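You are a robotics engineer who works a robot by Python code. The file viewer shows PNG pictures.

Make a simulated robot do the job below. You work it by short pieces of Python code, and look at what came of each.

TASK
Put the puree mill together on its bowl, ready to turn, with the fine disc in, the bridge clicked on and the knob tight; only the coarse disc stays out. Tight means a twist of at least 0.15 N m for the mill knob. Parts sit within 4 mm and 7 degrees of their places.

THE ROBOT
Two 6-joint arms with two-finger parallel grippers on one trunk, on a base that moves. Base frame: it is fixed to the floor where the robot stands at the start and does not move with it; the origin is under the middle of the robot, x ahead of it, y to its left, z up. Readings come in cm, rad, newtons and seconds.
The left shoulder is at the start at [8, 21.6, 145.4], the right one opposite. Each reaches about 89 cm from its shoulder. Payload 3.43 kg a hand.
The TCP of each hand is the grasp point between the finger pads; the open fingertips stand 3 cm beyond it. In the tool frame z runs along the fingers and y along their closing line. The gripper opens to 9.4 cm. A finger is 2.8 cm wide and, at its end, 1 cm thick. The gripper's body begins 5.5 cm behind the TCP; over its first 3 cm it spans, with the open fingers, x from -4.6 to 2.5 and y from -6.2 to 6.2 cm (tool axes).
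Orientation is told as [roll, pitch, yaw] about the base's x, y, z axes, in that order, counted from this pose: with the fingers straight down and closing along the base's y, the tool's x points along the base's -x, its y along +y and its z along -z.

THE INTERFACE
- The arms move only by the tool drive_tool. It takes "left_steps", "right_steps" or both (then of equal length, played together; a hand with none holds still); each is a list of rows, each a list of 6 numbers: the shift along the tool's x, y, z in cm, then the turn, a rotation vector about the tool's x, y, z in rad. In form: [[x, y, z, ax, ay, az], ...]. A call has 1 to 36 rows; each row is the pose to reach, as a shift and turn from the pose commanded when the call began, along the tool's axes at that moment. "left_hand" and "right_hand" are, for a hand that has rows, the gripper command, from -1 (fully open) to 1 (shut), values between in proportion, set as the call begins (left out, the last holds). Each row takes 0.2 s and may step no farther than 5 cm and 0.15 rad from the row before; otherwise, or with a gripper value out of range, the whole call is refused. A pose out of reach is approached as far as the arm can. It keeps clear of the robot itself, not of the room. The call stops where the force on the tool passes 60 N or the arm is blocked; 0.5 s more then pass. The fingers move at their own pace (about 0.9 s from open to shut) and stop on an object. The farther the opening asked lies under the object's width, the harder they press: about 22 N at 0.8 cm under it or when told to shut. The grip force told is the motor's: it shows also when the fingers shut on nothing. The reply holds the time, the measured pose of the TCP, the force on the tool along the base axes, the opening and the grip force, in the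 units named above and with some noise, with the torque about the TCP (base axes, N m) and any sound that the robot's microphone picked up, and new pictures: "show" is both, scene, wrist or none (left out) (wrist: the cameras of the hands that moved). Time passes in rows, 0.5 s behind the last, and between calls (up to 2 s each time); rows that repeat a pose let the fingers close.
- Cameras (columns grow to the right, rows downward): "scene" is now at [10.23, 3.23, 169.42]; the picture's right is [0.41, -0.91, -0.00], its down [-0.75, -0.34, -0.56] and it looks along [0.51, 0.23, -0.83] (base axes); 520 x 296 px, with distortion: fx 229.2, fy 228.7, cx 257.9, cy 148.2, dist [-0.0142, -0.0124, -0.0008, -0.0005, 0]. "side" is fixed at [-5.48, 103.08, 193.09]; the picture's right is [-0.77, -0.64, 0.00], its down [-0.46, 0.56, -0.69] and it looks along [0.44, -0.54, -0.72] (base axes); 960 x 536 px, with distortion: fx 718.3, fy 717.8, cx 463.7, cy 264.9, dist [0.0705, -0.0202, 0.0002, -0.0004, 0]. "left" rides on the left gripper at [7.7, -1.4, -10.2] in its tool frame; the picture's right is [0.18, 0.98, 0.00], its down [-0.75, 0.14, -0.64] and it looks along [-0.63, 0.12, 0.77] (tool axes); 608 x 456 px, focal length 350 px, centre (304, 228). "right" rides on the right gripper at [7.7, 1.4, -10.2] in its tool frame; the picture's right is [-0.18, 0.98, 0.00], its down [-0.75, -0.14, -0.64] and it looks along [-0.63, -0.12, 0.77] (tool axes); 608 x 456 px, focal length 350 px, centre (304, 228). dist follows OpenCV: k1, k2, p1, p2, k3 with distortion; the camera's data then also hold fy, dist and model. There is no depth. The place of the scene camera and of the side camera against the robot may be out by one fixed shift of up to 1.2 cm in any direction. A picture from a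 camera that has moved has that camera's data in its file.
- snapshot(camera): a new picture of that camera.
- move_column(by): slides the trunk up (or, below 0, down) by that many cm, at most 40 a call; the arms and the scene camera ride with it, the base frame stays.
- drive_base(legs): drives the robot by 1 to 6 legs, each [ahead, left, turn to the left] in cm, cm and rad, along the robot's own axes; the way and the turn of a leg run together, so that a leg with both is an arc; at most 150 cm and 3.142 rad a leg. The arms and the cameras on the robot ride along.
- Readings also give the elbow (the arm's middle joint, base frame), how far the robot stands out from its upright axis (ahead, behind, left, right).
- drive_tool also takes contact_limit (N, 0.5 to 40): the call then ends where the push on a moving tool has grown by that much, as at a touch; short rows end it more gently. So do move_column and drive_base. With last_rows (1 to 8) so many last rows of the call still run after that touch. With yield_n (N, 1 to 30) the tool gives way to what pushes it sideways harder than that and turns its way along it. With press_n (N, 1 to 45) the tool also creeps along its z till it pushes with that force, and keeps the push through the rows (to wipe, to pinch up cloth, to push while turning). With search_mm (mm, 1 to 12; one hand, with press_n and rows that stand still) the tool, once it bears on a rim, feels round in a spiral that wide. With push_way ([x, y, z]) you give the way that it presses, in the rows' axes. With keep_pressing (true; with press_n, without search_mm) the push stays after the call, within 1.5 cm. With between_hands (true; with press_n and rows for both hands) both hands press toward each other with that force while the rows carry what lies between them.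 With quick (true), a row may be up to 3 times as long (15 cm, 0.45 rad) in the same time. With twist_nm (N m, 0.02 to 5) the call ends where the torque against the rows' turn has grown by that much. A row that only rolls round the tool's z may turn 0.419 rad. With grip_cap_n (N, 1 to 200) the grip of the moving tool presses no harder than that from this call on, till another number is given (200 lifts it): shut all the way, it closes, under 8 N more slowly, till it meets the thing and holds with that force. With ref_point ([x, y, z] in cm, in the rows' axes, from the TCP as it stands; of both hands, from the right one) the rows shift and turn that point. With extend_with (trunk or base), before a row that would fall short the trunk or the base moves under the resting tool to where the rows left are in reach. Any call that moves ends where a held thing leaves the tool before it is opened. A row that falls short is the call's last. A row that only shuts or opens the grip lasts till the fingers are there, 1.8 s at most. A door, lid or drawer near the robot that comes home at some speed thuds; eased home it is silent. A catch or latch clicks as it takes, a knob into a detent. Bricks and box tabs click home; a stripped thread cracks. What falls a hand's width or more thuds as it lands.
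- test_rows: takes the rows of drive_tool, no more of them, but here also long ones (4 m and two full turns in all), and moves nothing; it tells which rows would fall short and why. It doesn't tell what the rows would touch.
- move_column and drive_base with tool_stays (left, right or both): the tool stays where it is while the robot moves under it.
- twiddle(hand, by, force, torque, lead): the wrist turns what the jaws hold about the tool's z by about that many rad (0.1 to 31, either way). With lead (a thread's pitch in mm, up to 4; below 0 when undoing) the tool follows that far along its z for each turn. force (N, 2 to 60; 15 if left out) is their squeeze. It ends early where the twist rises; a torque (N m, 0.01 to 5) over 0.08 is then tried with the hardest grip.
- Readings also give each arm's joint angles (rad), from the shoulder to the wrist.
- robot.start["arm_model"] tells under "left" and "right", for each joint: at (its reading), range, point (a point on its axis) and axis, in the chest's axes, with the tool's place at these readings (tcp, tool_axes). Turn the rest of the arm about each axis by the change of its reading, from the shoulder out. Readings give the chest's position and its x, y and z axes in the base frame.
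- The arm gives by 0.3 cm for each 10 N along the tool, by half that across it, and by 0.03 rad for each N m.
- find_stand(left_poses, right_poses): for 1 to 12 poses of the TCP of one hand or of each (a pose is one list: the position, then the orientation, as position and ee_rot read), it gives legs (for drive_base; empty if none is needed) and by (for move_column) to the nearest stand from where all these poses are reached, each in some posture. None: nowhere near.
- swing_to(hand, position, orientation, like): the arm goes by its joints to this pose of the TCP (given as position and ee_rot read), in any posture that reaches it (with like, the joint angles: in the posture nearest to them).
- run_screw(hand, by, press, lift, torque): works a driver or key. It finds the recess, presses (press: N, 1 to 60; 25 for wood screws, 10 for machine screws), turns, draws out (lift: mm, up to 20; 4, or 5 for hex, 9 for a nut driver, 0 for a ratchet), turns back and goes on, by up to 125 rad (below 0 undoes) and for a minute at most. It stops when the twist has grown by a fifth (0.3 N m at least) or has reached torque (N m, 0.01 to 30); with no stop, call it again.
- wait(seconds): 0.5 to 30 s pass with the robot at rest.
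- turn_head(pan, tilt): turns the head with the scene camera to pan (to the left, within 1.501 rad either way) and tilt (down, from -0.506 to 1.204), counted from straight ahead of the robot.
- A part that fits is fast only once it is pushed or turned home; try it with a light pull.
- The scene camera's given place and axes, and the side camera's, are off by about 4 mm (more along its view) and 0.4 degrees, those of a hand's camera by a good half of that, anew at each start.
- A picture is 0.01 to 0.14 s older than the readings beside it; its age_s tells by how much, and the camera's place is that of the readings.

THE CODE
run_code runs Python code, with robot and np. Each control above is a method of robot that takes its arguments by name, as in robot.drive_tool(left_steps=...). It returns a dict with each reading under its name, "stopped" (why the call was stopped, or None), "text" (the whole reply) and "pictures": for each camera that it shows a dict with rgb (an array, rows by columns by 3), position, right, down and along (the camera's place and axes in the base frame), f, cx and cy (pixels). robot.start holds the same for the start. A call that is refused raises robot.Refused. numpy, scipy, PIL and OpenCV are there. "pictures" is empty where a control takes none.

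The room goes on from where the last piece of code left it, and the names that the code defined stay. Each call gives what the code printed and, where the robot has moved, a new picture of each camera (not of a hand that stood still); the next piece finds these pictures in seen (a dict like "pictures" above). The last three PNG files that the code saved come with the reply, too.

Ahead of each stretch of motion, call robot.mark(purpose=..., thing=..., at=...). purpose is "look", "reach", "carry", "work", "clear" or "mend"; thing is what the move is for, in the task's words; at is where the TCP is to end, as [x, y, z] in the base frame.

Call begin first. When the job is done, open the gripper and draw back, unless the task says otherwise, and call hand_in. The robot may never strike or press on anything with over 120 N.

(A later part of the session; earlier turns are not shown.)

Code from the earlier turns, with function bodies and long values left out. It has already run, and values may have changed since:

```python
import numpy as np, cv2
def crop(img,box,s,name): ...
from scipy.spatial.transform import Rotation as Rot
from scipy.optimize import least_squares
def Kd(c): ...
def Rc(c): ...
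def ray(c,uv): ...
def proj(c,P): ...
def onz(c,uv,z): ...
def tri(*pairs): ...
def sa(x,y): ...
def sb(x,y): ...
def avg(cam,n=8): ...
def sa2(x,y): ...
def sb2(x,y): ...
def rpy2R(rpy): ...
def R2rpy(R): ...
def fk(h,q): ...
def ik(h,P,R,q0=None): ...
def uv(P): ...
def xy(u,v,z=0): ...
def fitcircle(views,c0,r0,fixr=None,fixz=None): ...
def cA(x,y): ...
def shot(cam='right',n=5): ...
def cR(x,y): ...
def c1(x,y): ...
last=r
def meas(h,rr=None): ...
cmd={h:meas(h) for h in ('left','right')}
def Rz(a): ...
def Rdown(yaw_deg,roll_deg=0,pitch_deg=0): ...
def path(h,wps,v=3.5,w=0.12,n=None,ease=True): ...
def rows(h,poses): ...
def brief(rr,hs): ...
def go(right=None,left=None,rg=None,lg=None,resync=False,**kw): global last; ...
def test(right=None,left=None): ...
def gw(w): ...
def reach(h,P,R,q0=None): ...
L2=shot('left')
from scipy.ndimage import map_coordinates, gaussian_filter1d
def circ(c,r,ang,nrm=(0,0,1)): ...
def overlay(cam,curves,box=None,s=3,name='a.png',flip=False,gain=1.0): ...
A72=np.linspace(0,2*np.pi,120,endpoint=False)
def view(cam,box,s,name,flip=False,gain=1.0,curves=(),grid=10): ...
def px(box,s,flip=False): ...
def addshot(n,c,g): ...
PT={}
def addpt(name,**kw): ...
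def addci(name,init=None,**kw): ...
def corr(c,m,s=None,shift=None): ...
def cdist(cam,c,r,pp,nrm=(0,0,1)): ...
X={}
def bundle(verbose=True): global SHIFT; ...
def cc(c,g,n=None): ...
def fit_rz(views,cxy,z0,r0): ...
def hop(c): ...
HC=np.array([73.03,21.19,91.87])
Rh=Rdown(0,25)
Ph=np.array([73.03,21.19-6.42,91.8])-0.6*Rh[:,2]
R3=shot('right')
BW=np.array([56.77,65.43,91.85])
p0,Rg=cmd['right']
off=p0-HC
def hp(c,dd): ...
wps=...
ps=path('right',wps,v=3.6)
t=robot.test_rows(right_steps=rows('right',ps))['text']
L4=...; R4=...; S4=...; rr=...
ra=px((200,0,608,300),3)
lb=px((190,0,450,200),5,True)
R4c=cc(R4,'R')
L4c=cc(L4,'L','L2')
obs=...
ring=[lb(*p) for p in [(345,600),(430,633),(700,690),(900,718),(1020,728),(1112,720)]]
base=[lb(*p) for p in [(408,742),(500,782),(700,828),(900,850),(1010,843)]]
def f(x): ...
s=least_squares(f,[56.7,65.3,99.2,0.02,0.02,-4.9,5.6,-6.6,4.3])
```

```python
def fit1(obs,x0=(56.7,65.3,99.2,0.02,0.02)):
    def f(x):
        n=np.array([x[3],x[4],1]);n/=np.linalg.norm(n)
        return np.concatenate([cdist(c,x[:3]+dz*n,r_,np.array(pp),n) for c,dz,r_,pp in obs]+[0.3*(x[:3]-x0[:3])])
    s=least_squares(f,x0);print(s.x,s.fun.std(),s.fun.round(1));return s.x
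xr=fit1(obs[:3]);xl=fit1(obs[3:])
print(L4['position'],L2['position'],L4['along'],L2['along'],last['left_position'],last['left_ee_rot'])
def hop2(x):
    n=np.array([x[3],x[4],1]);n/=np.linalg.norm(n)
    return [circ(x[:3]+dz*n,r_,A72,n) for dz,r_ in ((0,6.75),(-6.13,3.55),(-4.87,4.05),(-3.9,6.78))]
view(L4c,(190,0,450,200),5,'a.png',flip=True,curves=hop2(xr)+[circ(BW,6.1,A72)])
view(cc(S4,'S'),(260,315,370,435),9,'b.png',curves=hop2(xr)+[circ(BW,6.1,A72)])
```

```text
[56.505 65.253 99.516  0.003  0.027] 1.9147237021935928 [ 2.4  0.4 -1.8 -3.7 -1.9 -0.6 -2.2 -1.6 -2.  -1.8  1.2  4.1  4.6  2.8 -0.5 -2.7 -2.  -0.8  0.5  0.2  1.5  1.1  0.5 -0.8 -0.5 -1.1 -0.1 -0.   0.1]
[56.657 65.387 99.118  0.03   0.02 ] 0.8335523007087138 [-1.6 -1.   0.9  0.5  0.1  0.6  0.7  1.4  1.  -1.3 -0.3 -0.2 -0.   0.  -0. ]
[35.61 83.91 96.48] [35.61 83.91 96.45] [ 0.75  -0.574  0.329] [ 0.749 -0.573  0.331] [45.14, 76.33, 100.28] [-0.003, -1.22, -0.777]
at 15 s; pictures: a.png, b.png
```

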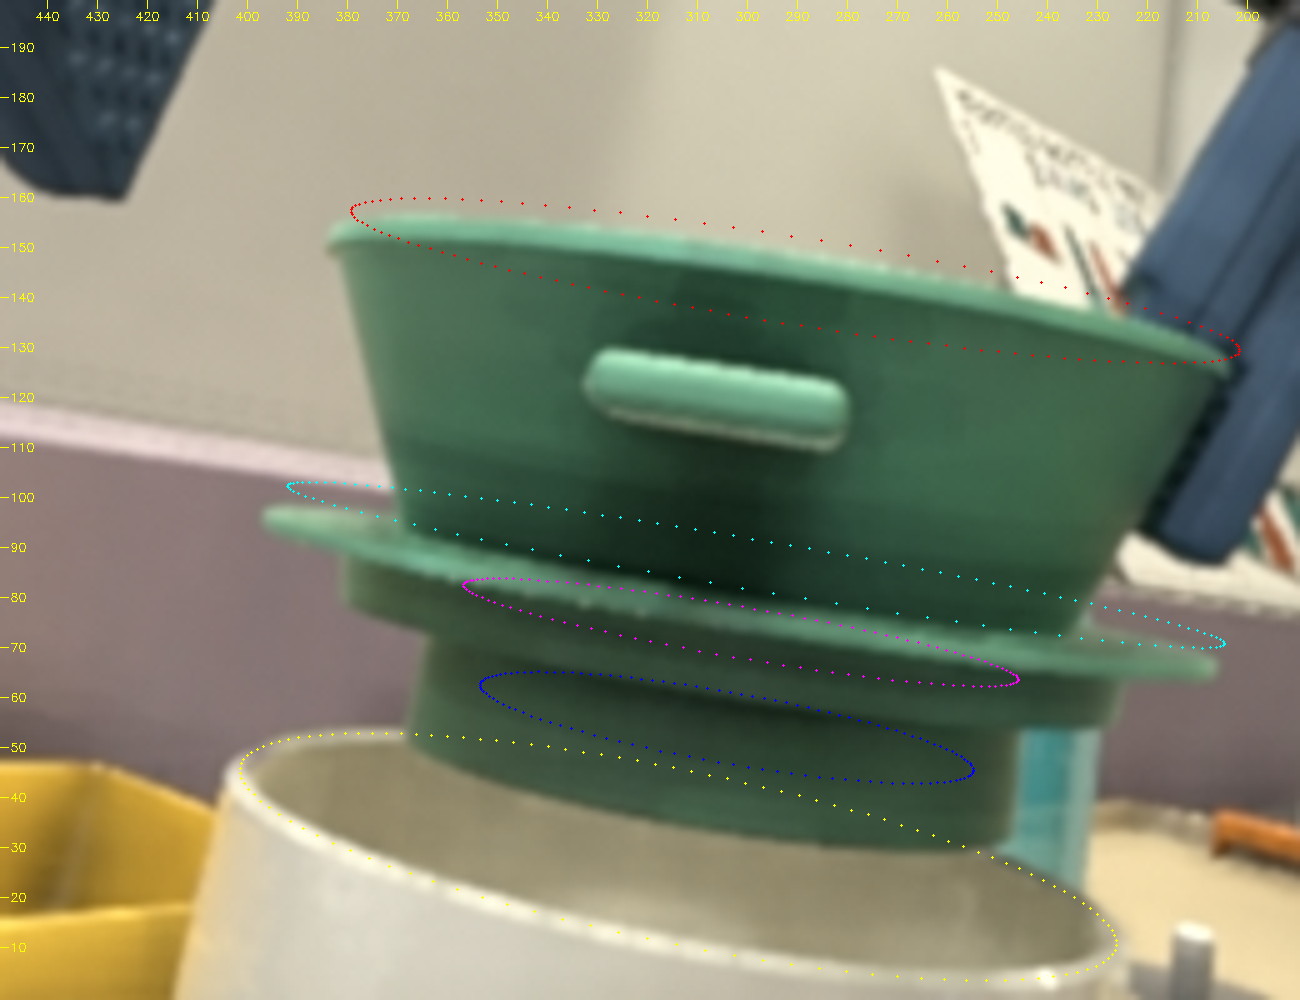

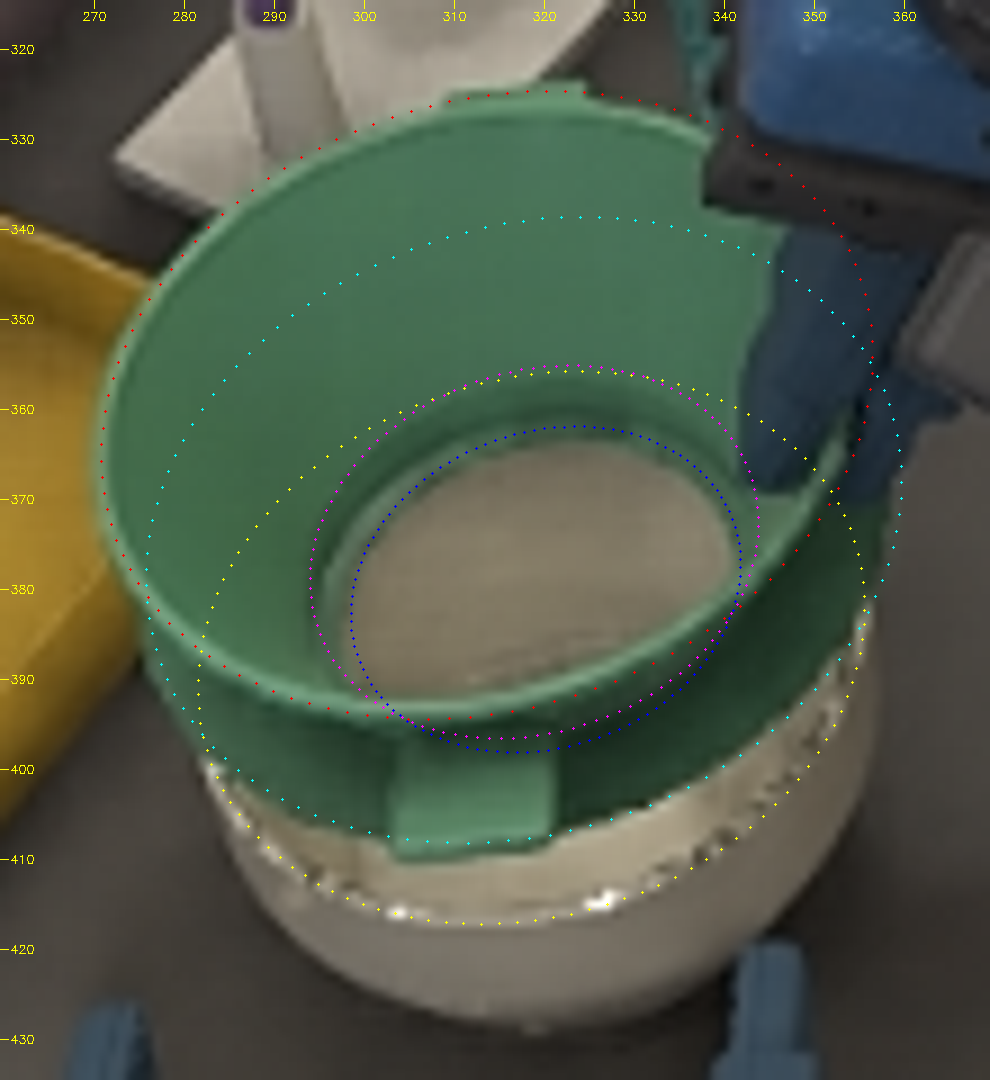

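```python
def snap_pts(img,U,N,rng=4,fn=None,ming=4,sign=0):
    im=img.astype(float); t=np.arange(-rng-2,rng+2.01,0.25); out=[]
    H,W=im.shape[:2]
    for u,n in zip(U,N):
        if not(2<u[0]<W-3 and 2<u[1]<H-3): continue
        tg=np.array([-n[1],n[0]]); prof=0
        for k in (-1,0,1):
            q=u+np.outer(t,n)+k*tg
            prof=prof+np.stack([map_coordinates(im[...,c],[q[:,1],q[:,0]],order=1,mode='nearest') for c in range(3)],1)/3
        if fn is not None: prof=fn(prof)[:,None]
        g=gaussian_filter1d(prof,2.5,axis=0,order=1)*4
        m=np.linalg.norm(g,axis=1) if sign==0 else sign*g.sum(1)
        m[np.abs(t)>rng]=0;i=int(np.argmax(m))
        if m[i]<ming or abs(t[i])>=rng-1e-6: continue
        d=0.5*(m[i-1]-m[i+1])/(m[i-1]-2*m[i]+m[i+1]+1e-9)
        out.append(u+n*(t[i]+0.25*d))
    return np.array(out).reshape(-1,2)
def snapc(cam,c,r,n=(0,0,1),keep=None,npt=120,**kw):
    a=np.linspace(0,2*np.pi,npt,endpoint=False)
    U=proj(cam,circ(c,r,a,n));T=proj(cam,circ(c,r,a+0.01,n))-U;N=np.c_[T[:,1],-T[:,0]];N/=np.linalg.norm(N,axis=1)[:,None]
    if ((U-U.mean(0))*N).sum()<0:N=-N
    k=np.ones(len(U),bool) if keep is None else keep(U[:,0],U[:,1],a)
    return snap_pts(cam['rgb'],U[k],N[k],**kw)
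green=lambda p:p[:,1]-p[:,0]
x=xr.copy()
for it in range(3):
    n=np.array([x[3],x[4],1]);n/=np.linalg.norm(n); rg=6 if it==0 else 3
    o=[(R4c,-6.13,3.55,snapc(R4c,x[:3]-6.13*n,3.55,n,lambda u,v,a:(u>365)|((v>150)&(u>342)),rng=rg,fn=green,sign=1)),
       (R4c,0,6.75,snapc(R4c,x[:3],6.75,n,lambda u,v,a:(u>385)&(v<268),rng=rg,fn=green,sign=-1)),
       (R4c,0,6.75,snapc(R4c,x[:3],6.75,n,lambda u,v,a:(u<385)&(v<130),rng=rg,sign=-1)),
       (R4c,-3.9,6.78,snapc(R4c,x[:3]-3.9*n,6.78,n,lambda u,v,a:(u<310)&(v<150),rng=rg,fn=green,sign=-1))]
    x=fit1(o,x)
xr=x
view(R4c,(200,0,608,300),3,'a.png',curves=[np.vstack([q[3] for q in o])]+hop2(xr))
```

```text
[56.533 65.272 99.49   0.04   0.029] 1.062654789700575 [-1.1 -1.1 -1.  -1.  -1.1 -1.1 -0.8 -0.9 -1.  -1.  -0.9 -0.9 -0.9 -1.  -1.1 -0.8 -0.7 -0.7 -1.  -1.  -0.9 -0.9 -0.8 -0.8 -1.  -1.  -1.  -1.  -0.9
 -0.7 -0.9 -0.9 -0.8 -0.9 -0.9 -0.7 -0.6 -0.5 -0.6 -0.5 -0.4 -0.5 -0.3 -1.3 -1.3 -1.3 -1.4 -1.5 -1.3 -1.2 -1.3 -1.3 -1.3 -1.2 -1.3 -1.3 -1.3 -1.4
 -1.4 -1.3 -1.3 -1.4 -1.2 -1.1 -1.  -1.2 -1.2  1.1  1.1  1.2  1.3  1.3  1.4  1.3  1.4  1.2  1.5  1.5  1.4  1.4  1.3  1.2  1.3  1.1  1.1  1.   0.8
  0.8  0.3  0.3 -0.1 -0.2 -0.5 -0.9 -0.5 -0.4 -0.4 -0.2 -0.2 -0.1  0.1  0.1  0.3  0.3  0.5  0.5  0.6  0.8  0.8  1.   1.   1.   4.4  4.6 -0.7 -0.7
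 -0.5 -0.2 -0.3  0.1 -0.1 -1.8 -1.7 -1.5 -1.4 -1.2 -1.3 -1.2 -1.1 -1.  -0.7 -0.9 -1.1 -0.5 -0.6 -0.7 -1.  -0.8  0.   0.  -0. ]
[56.554 65.191 99.506  0.044  0.02 ] 0.8575496091166976 [-1.  -1.  -0.8 -0.9 -1.  -0.9 -0.8 -0.9 -1.  -0.9 -0.8 -0.9 -0.9 -1.  -0.9 -0.7 -0.7 -1.  -1.1 -0.9 -0.9 -0.8 -0.8 -1.  -1.  -1.  -1.  -0.8 -0.6
 -0.8 -0.7 -0.6 -0.7 -0.6 -0.5 -0.3 -0.2 -0.2 -0.1  0.  -0.   0.1 -1.4 -1.4 -1.4 -1.4 -1.5 -1.3 -1.2 -1.2 -1.2 -1.1 -1.1 -1.2 -1.1 -1.1 -1.3 -1.2
 -1.1 -1.2 -1.  -0.9 -0.8 -1.  -1.   1.3  1.3  1.3  1.3  1.3  1.4  1.3  1.4  1.2  1.4  1.3  1.2  1.2  1.1  1.   1.   0.8  0.8  0.6  0.5  0.4 -0.
  0.  -0.5 -0.5 -0.7 -1.1 -0.8 -0.5 -0.4 -0.3 -0.1 -0.1  0.   0.2  0.3  0.5  0.5  0.7  0.8  0.8  1.   1.   1.1  1.2  1.1  0.1  0.2  0.7  0.4  0.7
  0.6  0.5  0.7  0.3  0.6  0.2 -1.  -1.  -0.8 -0.8 -0.7 -0.9 -0.8 -0.8 -0.8 -0.7 -1.  -1.2 -0.7 -0.9 -1.1 -1.5 -1.4  0.  -0.   0. ]
[56.553 65.195 99.506  0.044  0.02 ] 0.8557257125491131 [-1.  -1.  -0.9 -0.8 -1.  -0.9 -0.8 -0.9 -0.9 -0.9 -0.8 -0.9 -0.9 -1.  -1.  -0.7 -0.7 -1.  -1.1 -1.  -0.9 -0.8 -0.8 -1.  -1.  -1.  -1.  -0.8 -0.7
 -0.9 -0.8 -0.7 -0.7 -0.7 -0.5 -0.4 -0.3 -0.3 -0.2  0.  -0.1  0.  -1.4 -1.4 -1.4 -1.4 -1.5 -1.3 -1.2 -1.2 -1.2 -1.1 -1.1 -1.1 -1.2 -1.1 -1.3 -1.2
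 -1.1 -1.2 -1.1 -0.9 -0.8 -1.  -1.   1.3  1.3  1.3  1.4  1.3  1.5  1.3  1.3  1.3  1.3  1.4  1.2  1.1  1.2  1.   1.1  0.8  0.7  0.7  0.5  0.4  0.1
 -0.1 -0.3 -0.5 -0.6 -1.  -0.8 -0.7 -0.5 -0.4 -0.2 -0.1  0.1  0.2  0.3  0.4  0.5  0.6  0.8  0.8  0.9  1.   1.1  1.2  1.2  0.  -0.   0.3  0.5  0.4
  0.8  0.5  0.6  0.6  0.4  0.5  0.1 -1.  -1.  -0.8 -0.8 -0.7 -0.8 -0.8 -0.9 -0.9 -0.6 -1.  -1.1 -0.8 -0.9 -1.  -1.5 -1.3 -0.   0.   0. ]
at 15 s; pictures: a.png
```

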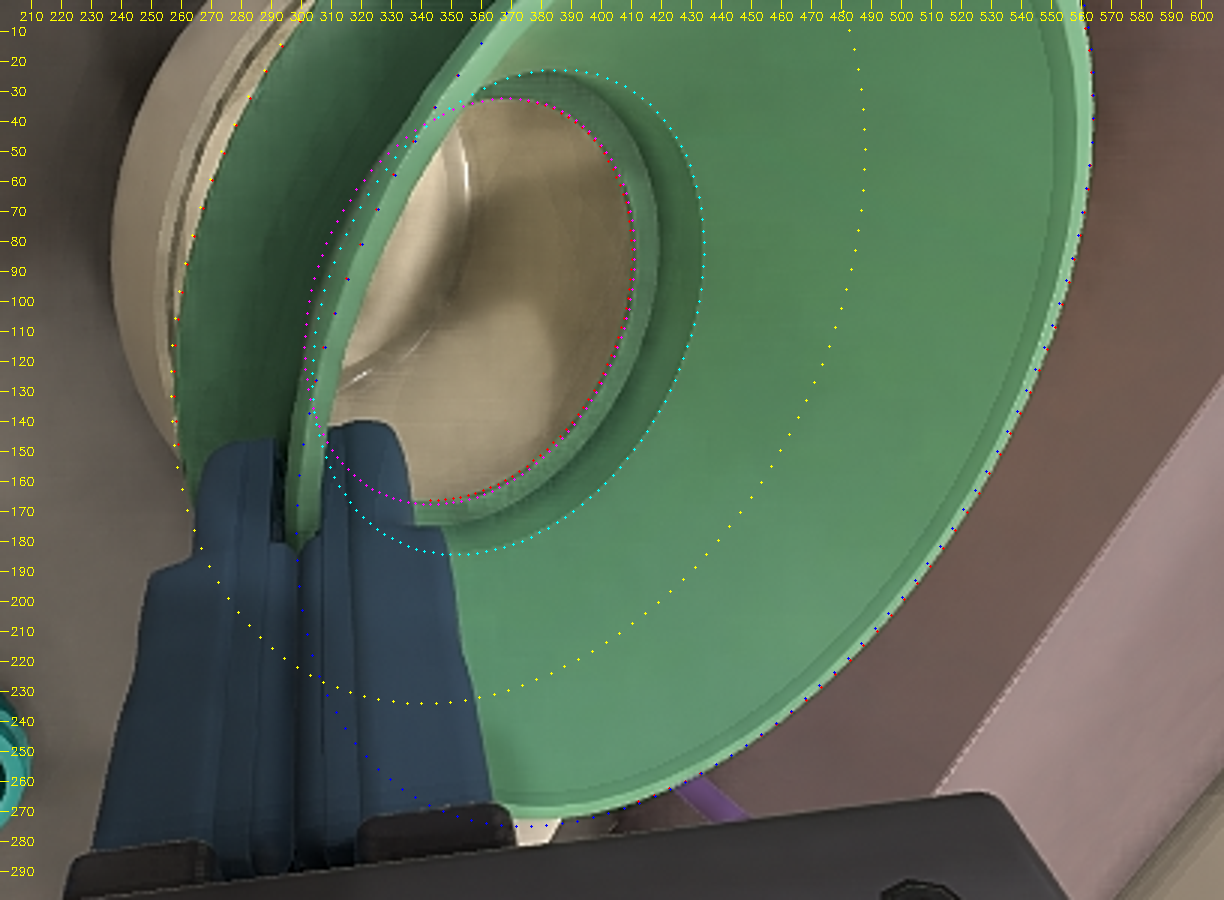

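```python
def sync(h,g=0.6):
    p,R=cmd[h];pm,Rm=meas(h)
    cmd[h]=(p+g*(pm-p),Rot.from_rotvec(g*Rot.from_matrix(Rm@R.T).as_rotvec()).as_matrix()@R)
sync('right',0.9)
p,R=cmd['right']; c=np.array([56.65,65.37,99.15]); n=np.array([0.030,0.024,1]);n/=np.linalg.norm(n)
Q=Rot.from_rotvec(np.cross(n,[0,0,1])).as_matrix()
def hq(z): return (np.array([BW[0],BW[1],z])+Q@(p-c),Q@R)
ps=path('right',[hq(97.6)],n=3)+[hq(z) for z in np.arange(97.3,95.55,-0.25)]
rr=go(ps,contact_limit=4)
print(hq(96.1)[0])
L5=shot('left');R5=shot('right')
view(cc(L5,'L','L2'),(190,0,450,200),5,'a.png',flip=True,curves=hop([BW[0],BW[1],96.1])+[circ(BW,6.1,A72)])
```

```text
stopped: None t 17.7 chest z 150.69
right [51.99, 60.79, 96.44] [ 27.04  -0.06 -44.75] F [-0.6, -0.5, 0.1] T [0.0, 0.06, 0.01] w 0.44 22.0 q [-0.782, 0.098, 0.0, 1.581, -0.108, -1.22, 1.806]
>> right joints allow a turn about the tool's z of: [1.047, -4.712]
[51.998 60.557 96.612]
at 18 s; pictures: scene, right, side, a.png
```

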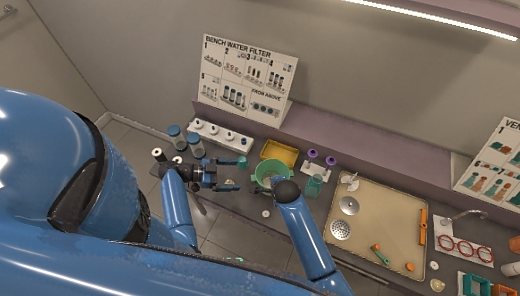

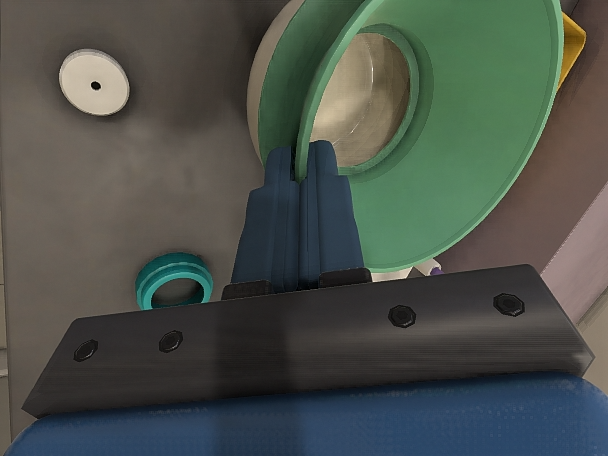

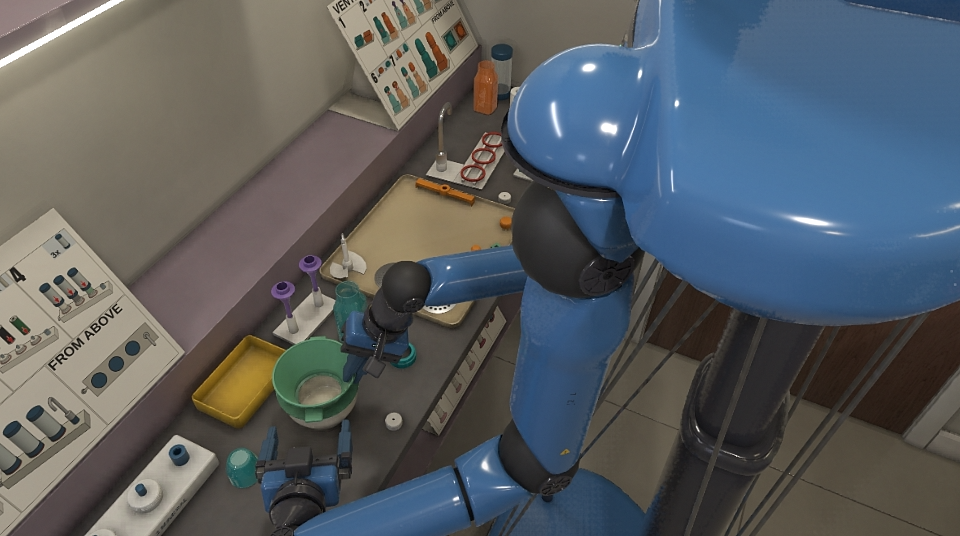

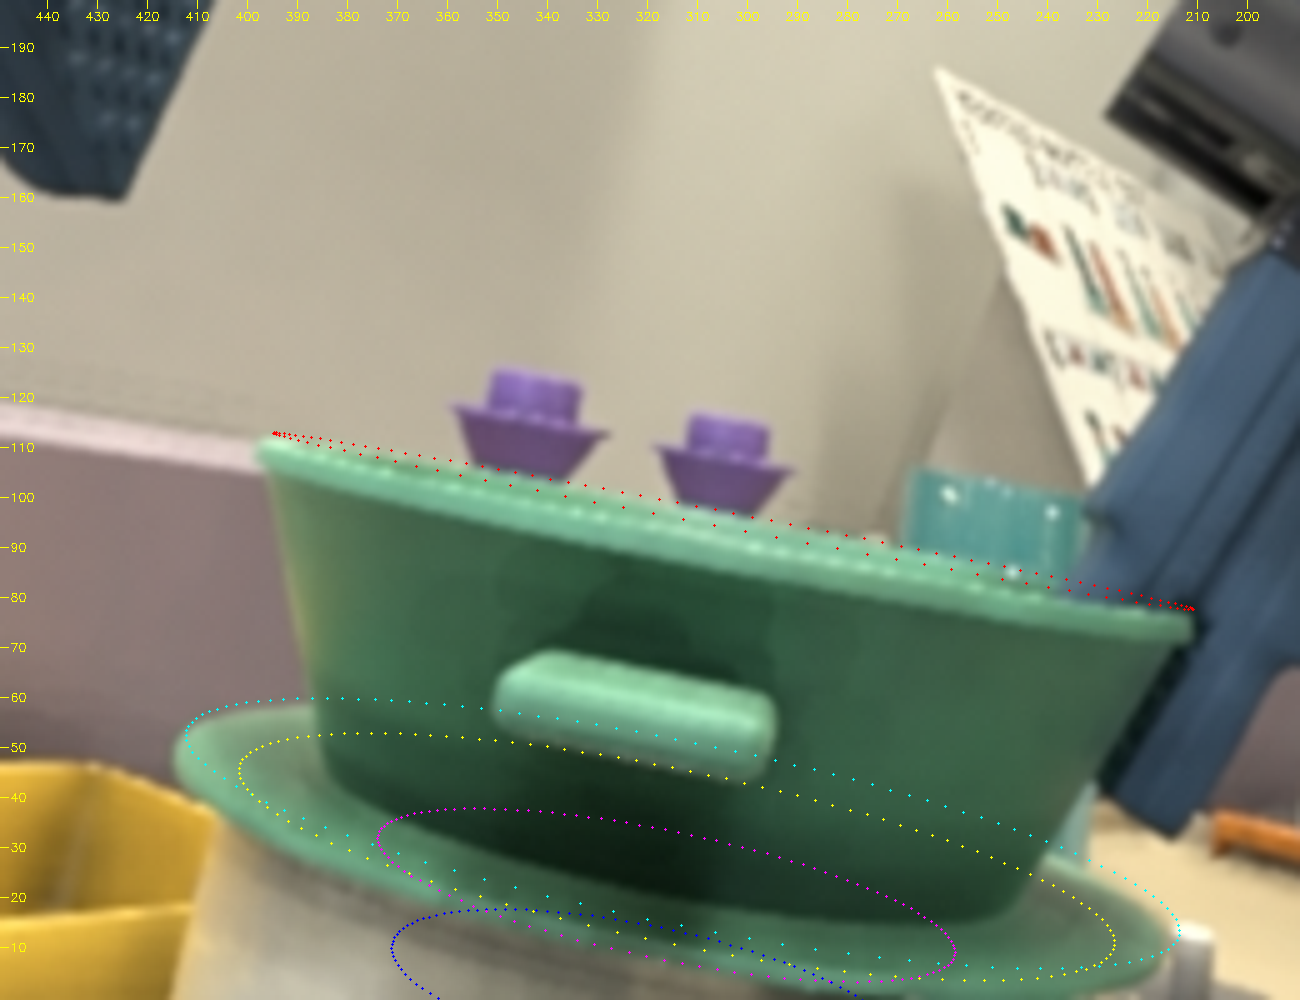

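```python
sync('right',0.5)
p,R=cmd['right']
Rd=Rdown(25); Pd=np.array([68.62,35.38,96.0])
wps=[(p-5*R[:,2],R),(np.array([52.5,53,104]),Rdown(-28,20)),(np.array([60,42,102.5]),Rdown(3,8)),(np.array([67,36.3,98.5]),Rdown(22,1)),(Pd,Rd)]
ps=[cmd['right']]+path('right',wps,v=3.4,w=0.115);print(len(ps))
t=robot.test_rows(right_steps=rows('right',ps))['text'];print(t)
if 'every row' in t:
    robot.mark(purpose='clear',thing='mill hopper',at=list(ps[4][0]))
    rr=go([cmd['right']],rg=gw(3.2))
    robot.mark(purpose='reach',thing='fine disc',at=[68.62,35.38,88.9])
    rr=go(ps[1:])
    R6=shot('right');L6=shot('left');C6=avg('scene');S6=avg('side')
    view(cc(R6,'R'),(200,20,420,240),5,'a.png',curves=[circ([68.62,35.38,85.55],3.9,A72),circ([68.62,35.38,87.3],0.57,A72[::4])])
    view(cc(L6,'L','L2'),(190,0,450,200),5,'b.png',flip=True,curves=hop([BW[0],BW[1],95.85])+[circ(BW,6.1,A72)])
```

```text
17
every row is in reach
stopped: None t 19.0 chest z 150.68
right [52.07, 60.73, 96.42] [ 27.04   0.   -44.75] F [0.2, -0.5, 0.2] T [0.03, 0.04, -0.03] w 3.15 0.0 q [-0.782, 0.098, 0.0, 1.58, -0.108, -1.218, 1.806]
>> right joints allow a turn about the tool's z of: [1.047, -4.712]
stopped: None t 22.7 chest z 150.68
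right [68.73, 35.51, 95.96] [ 0.06  0.34 24.98] F [0.2, -0.1, -0.3] T [0.03, -0.01, -0.02] w 3.15 0.1 q [-0.089, 0.311, 0.0, 1.353, 0.002, -1.669, -0.117]
>> right joints allow a turn about the tool's z of: [2.967, -2.793]
at 23 s; pictures: scene, right, side, a.png, b.png
```

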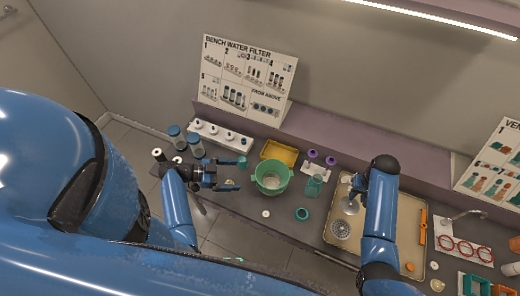

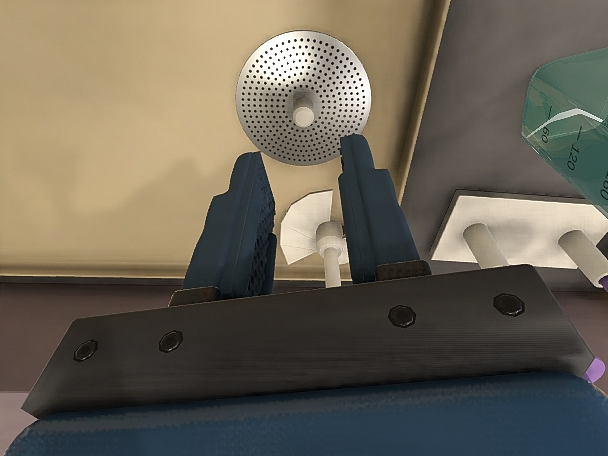

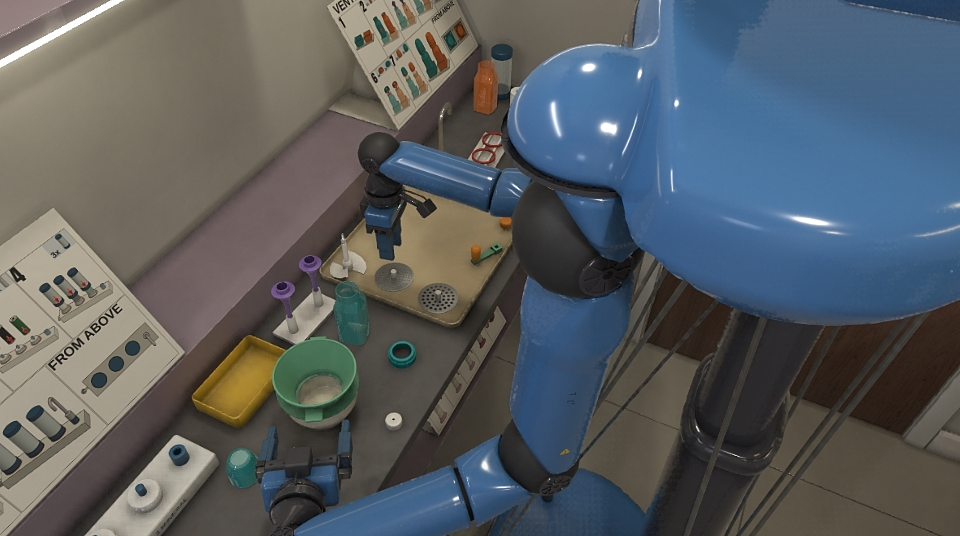

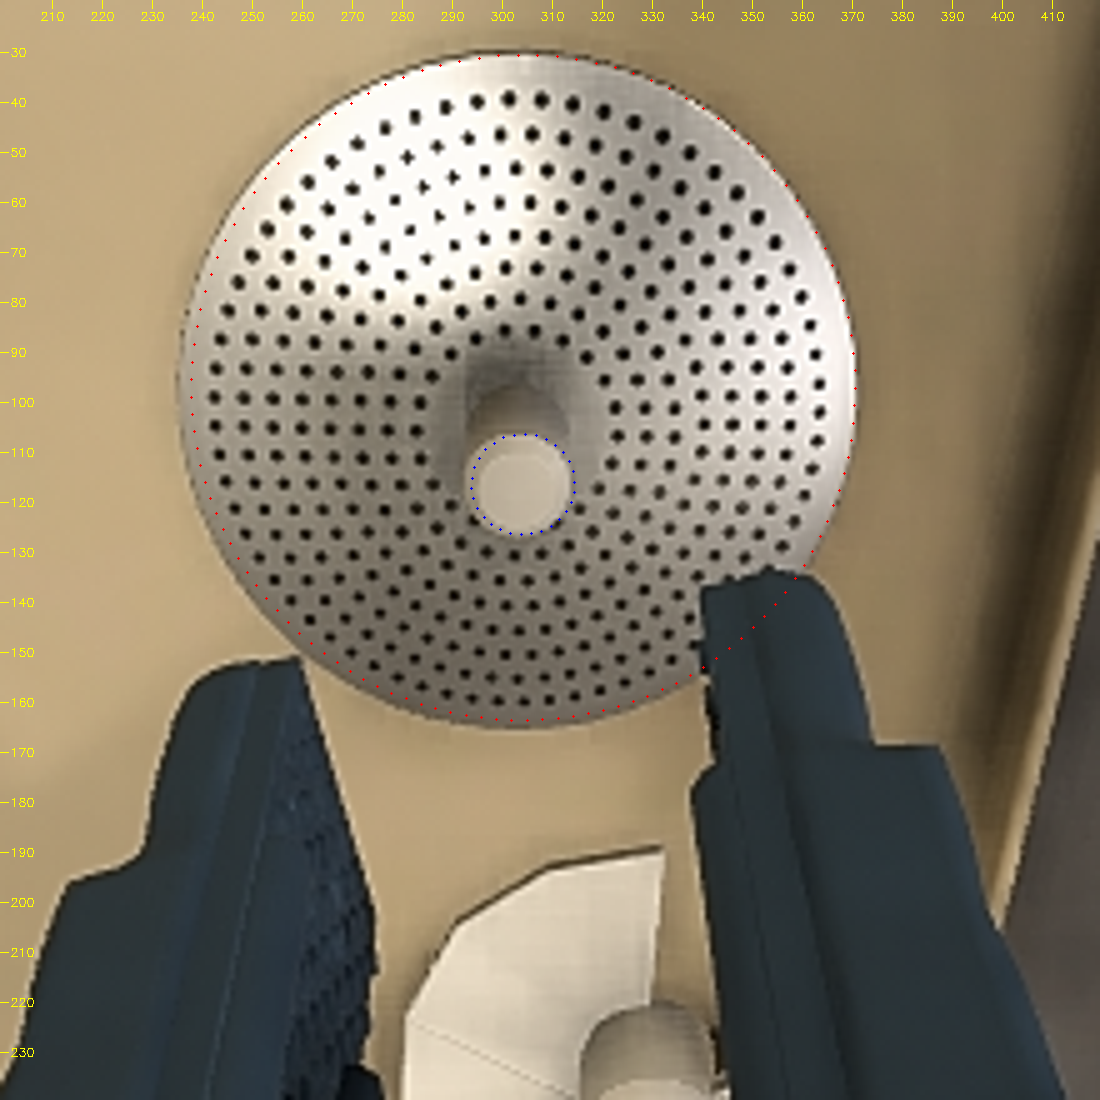

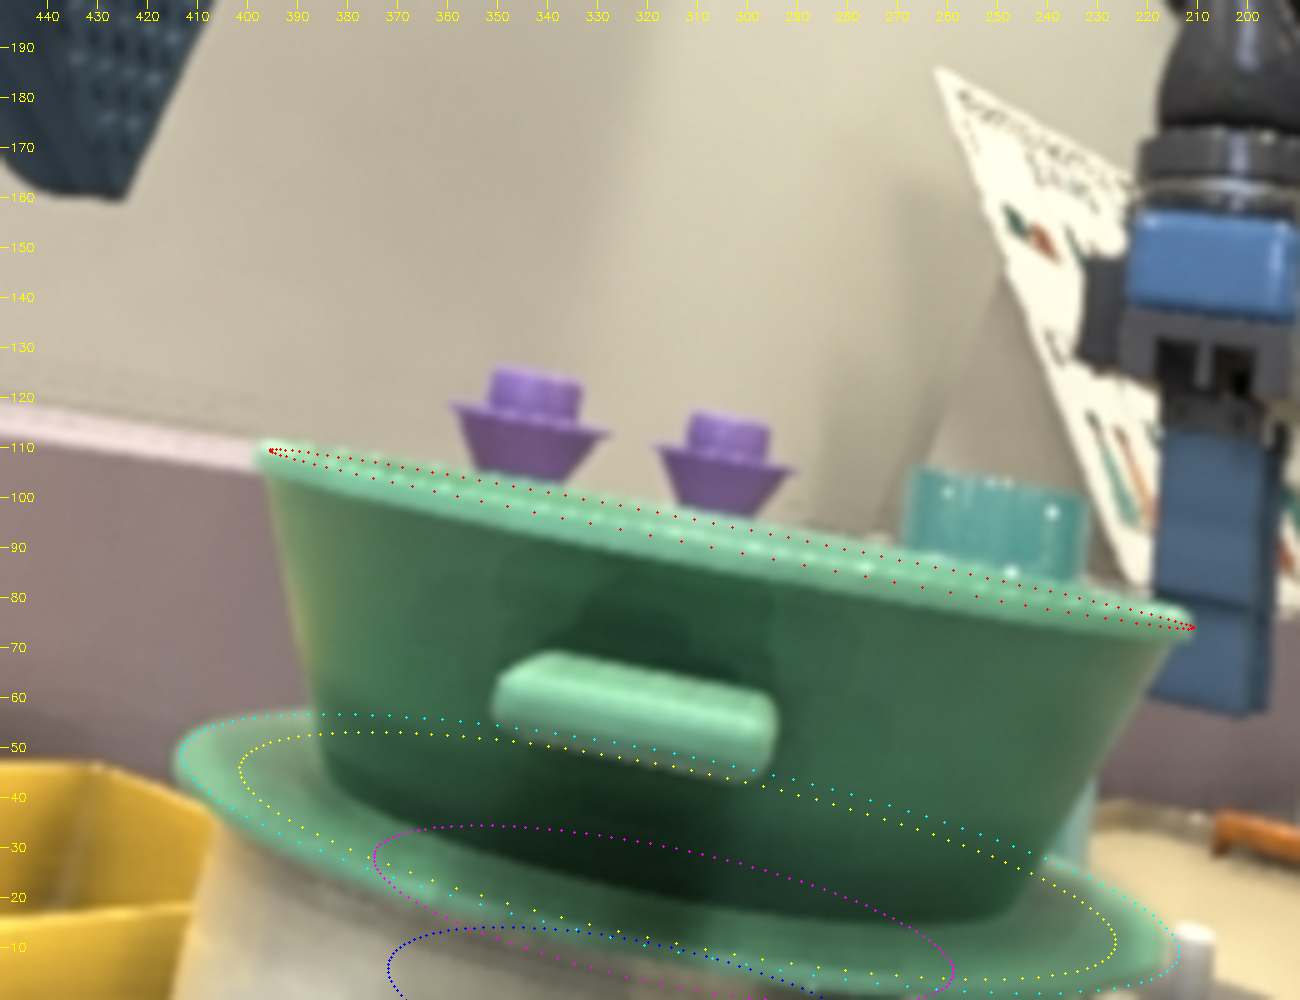

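```python
def fitc(cam,c,r,keep=None,fixz=True,fixr=False,n=(0,0,1),it=2,**kw):
    c=np.array(c,float)
    for i in range(it):
        pp=snapc(cam,c,r,n,keep,**kw)
        s=least_squares(lambda x:cdist(cam,np.r_[x[:2],c[2]],r if fixr else x[2],pp,n),np.r_[c[:2],r],loss='soft_l1',f_scale=0.4)
        c=np.r_[s.x[:2],c[2]]; r=r if fixr else s.x[2]
    return c,r,pp,s.fun.std()
R6c=cc(R6,'R'); blue=lambda p:p[:,2]-p[:,0]
c,r_,pp,e=fitc(R6c,[68.62,35.38,85.5],3.95,lambda u,v,a:(v<132)|((u>265)&(u<335)),rng=4,fn=blue,sign=-1);print(c,r_,e,len(pp))
c2,r2,pp2,e=fitc(R6c,[68.62,35.38,87.3],0.57,None,rng=3,sign=-1,npt=40);print(c2,r2,e,len(pp2))
addshot('R6',R6,'R'); addpt('finepeg',R6=tuple(proj(R6c,c2)[0])); addpt('bladeAlow',R6=px((200,20,420,240),5)(664,852))
print(proj(R6c,X['bladeAlow']),PT['bladeAlow']['R6'])
sync('right',0.7)
Pg=np.array([(c[0]+c2[0])/2,(c[1]+c2[1])/2,88.85]);print(Pg)
rr=go(path('right',[(Pg+[0,0,2.5],Rd),(Pg,Rd)],v=2.2),contact_limit=None) if False else go(path('right',[(Pg+[0,0,2.5],Rd),(Pg,Rd)],v=2.2))
if not rr['stopped'] and np.linalg.norm(rr['right_contact_force'])<3:
    rr=go([cmd['right']],rg=1)
R7=shot('right')
view(cc(R7,'R'),(190,40,420,270),5,'a.png',curves=[circ(c,r_,A72)])
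```

```text
[68.702 35.333 85.5  ] 4.0015331398647245 0.17421488958277295 100
[68.639 35.317 87.3  ] 0.5843616897960396 0.5886107592673011 39
[[332.407 190.075]] (332.4, 190.0)
[68.67  35.325 88.85 ]
stopped: None t 24.3 chest z 150.68
right [68.47, 35.19, 88.98] [ 0.29 -0.23 24.92] F [0.1, -0.4, 0.6] T [-0.05, 0.01, 0.0] w 3.15 0.1 q [-0.084, 0.33, 0.0, 1.1, 0.003, -1.428, -0.122]
>> right joints allow a turn about the tool's z of: [3.142, -2.793]
stopped: None t 25.2 chest z 150.68
right [68.48, 35.2, 88.94] [ 0.29 -0.11 24.92] F [0.3, 0.9, 0.1] T [0.02, -0.01, -0.01] w 1.08 21.6 q [-0.084, 0.332, 0.0, 1.098, 0.003, -1.426, -0.122]
>> right joints allow a turn about the tool's z of: [3.142, -2.793]
at 25 s; pictures: scene, right, side, a.png
```

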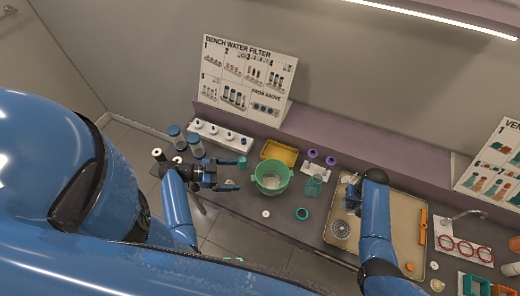

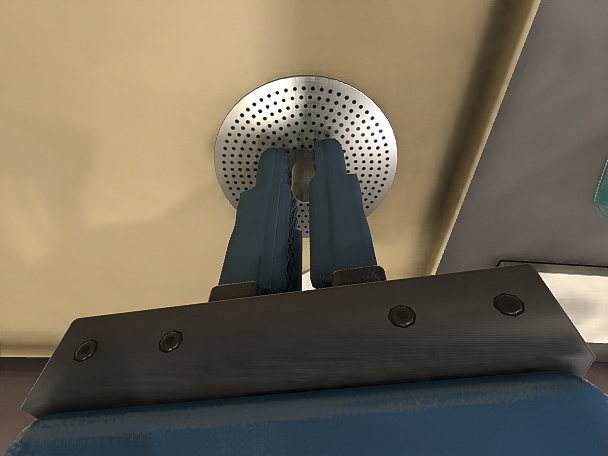

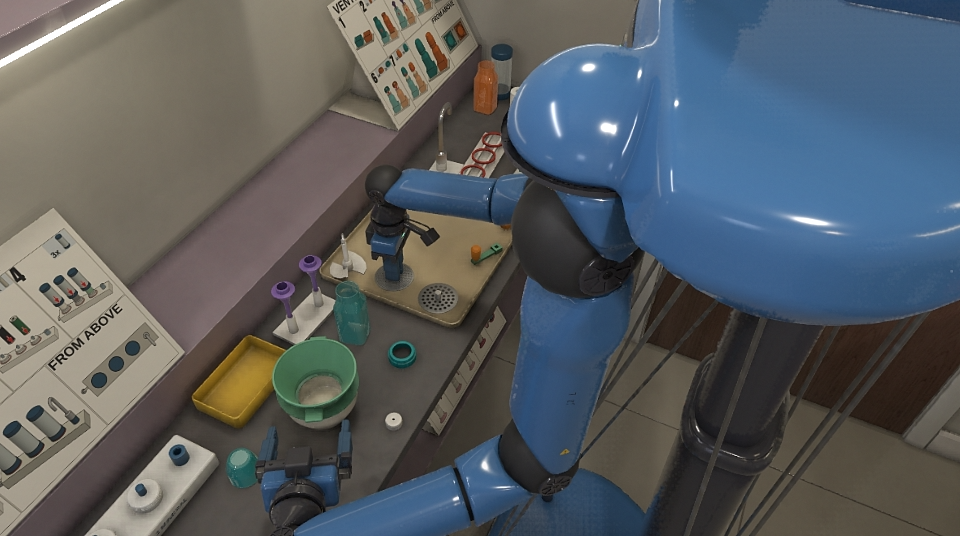

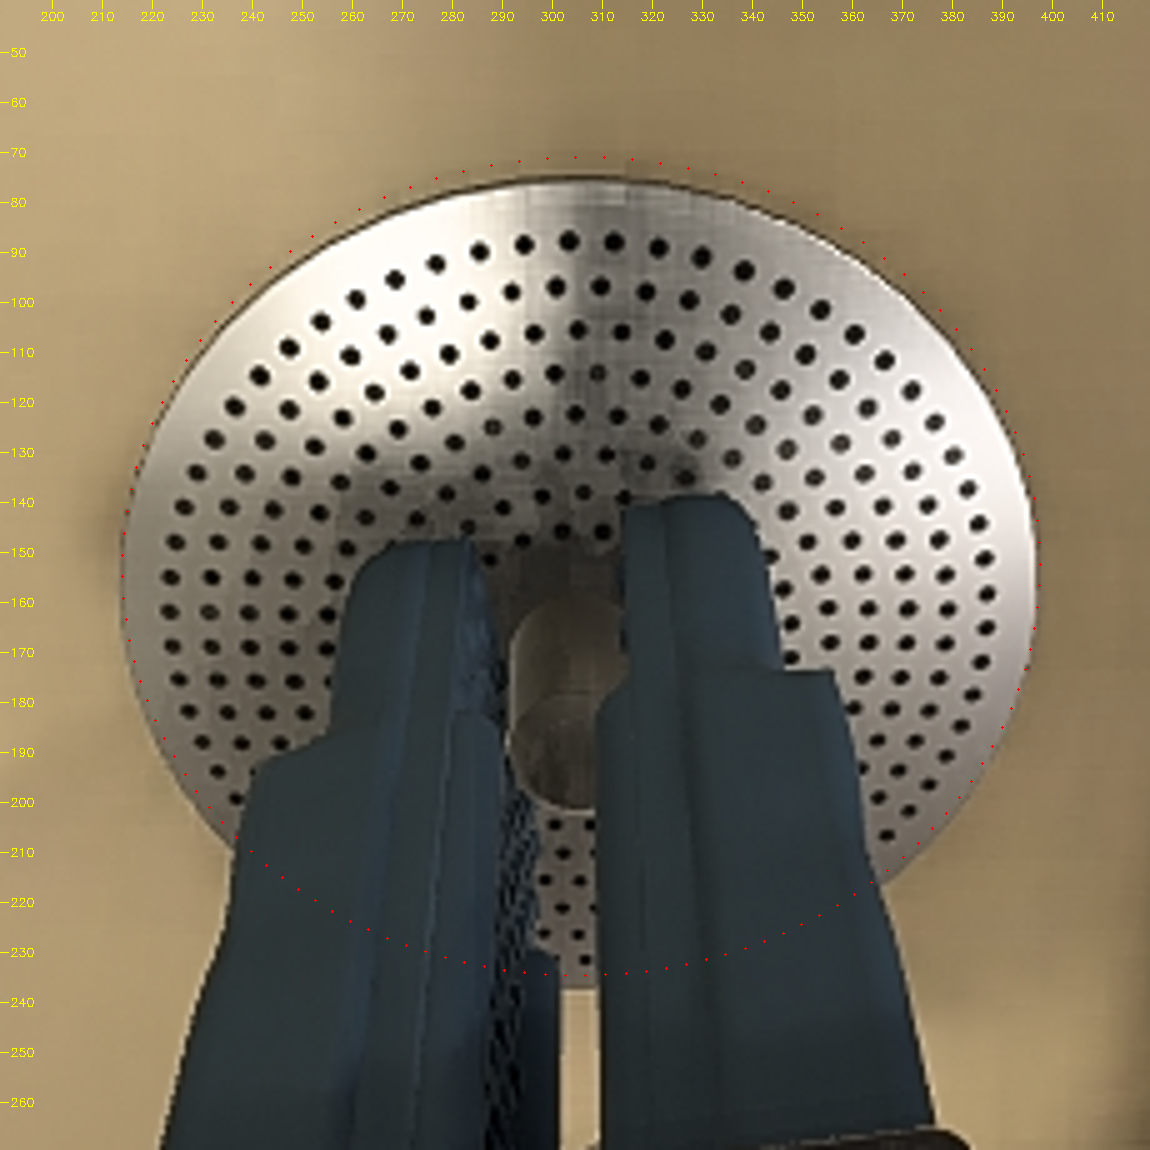

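```python
R7c=cc(R7,'R')
keepd=lambda u,v,a:(v<200)|((u>302)&(u<309))
cD,rD,pp,e=fitc(R7c,[68.8,35.4,85.5],4.0,keepd,rng=5,fn=blue,sign=-1,npt=240);print(cD,rD,e)
def incam(c,P): return Rc(c)@(np.array(P)-c['position'])
def fromcam(c,q): return c['position']+Rc(c).T@q
qD=incam(R7c,cD)
sync('right',0.4)
Rb=Rdown(45); p,R=cmd['right']
wps=[(p+[0,0,4.5],R),(np.array([64.5,38.5,100.5]),Rdown(30)),(np.array([57.5,49.5,104.3]),Rdown(37)),(np.array([56.3,61,104]),Rdown(43)),(np.array([56.6,65.25,101.3]),Rb)]
ps=path('right',wps,v=3.4);print(len(ps))
t=robot.test_rows(right_steps=rows('right',ps))['text'];print(t)
if 'every row' in t:
    robot.mark(purpose='carry',thing='fine disc',at=[56.6,65.25,93.45])
    rr=go(ps)
    R8=shot('right');L8=shot('left');R8c=cc(R8,'R');print('disc',fromcam(R8c,qD))
    view(R8c,(140,0,470,290),4,'a.png',curves=hop([BW[0],BW[1],95.85])+[circ(fromcam(R8c,qD),rD,A72)])
    view(cc(L8,'L','L2'),(190,0,450,200),5,'b.png',flip=True,curves=[circ([BW[0],BW[1],95.85],6.75,A72),circ(fromcam(R8c,qD),rD,A72)])
```

```text
[68.872 35.353 85.5  ] 4.032714882666268 0.23513539677372666
15
every row is in reach
stopped: None t 28.7 chest z 150.68
right [56.72, 65.34, 101.41] [-0.29 -0.23 44.81] F [0.4, -0.5, -0.1] T [-0.02, -0.01, 0.01] w 1.08 21.9 q [-0.719, 0.569, 0.0, 1.108, -0.005, -1.674, 0.166]
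>> right joints allow a turn about the tool's z of: [2.793, -3.142]
disc [56.702 65.442 97.834]
at 29 s; pictures: scene, right, side, a.png, b.png
```

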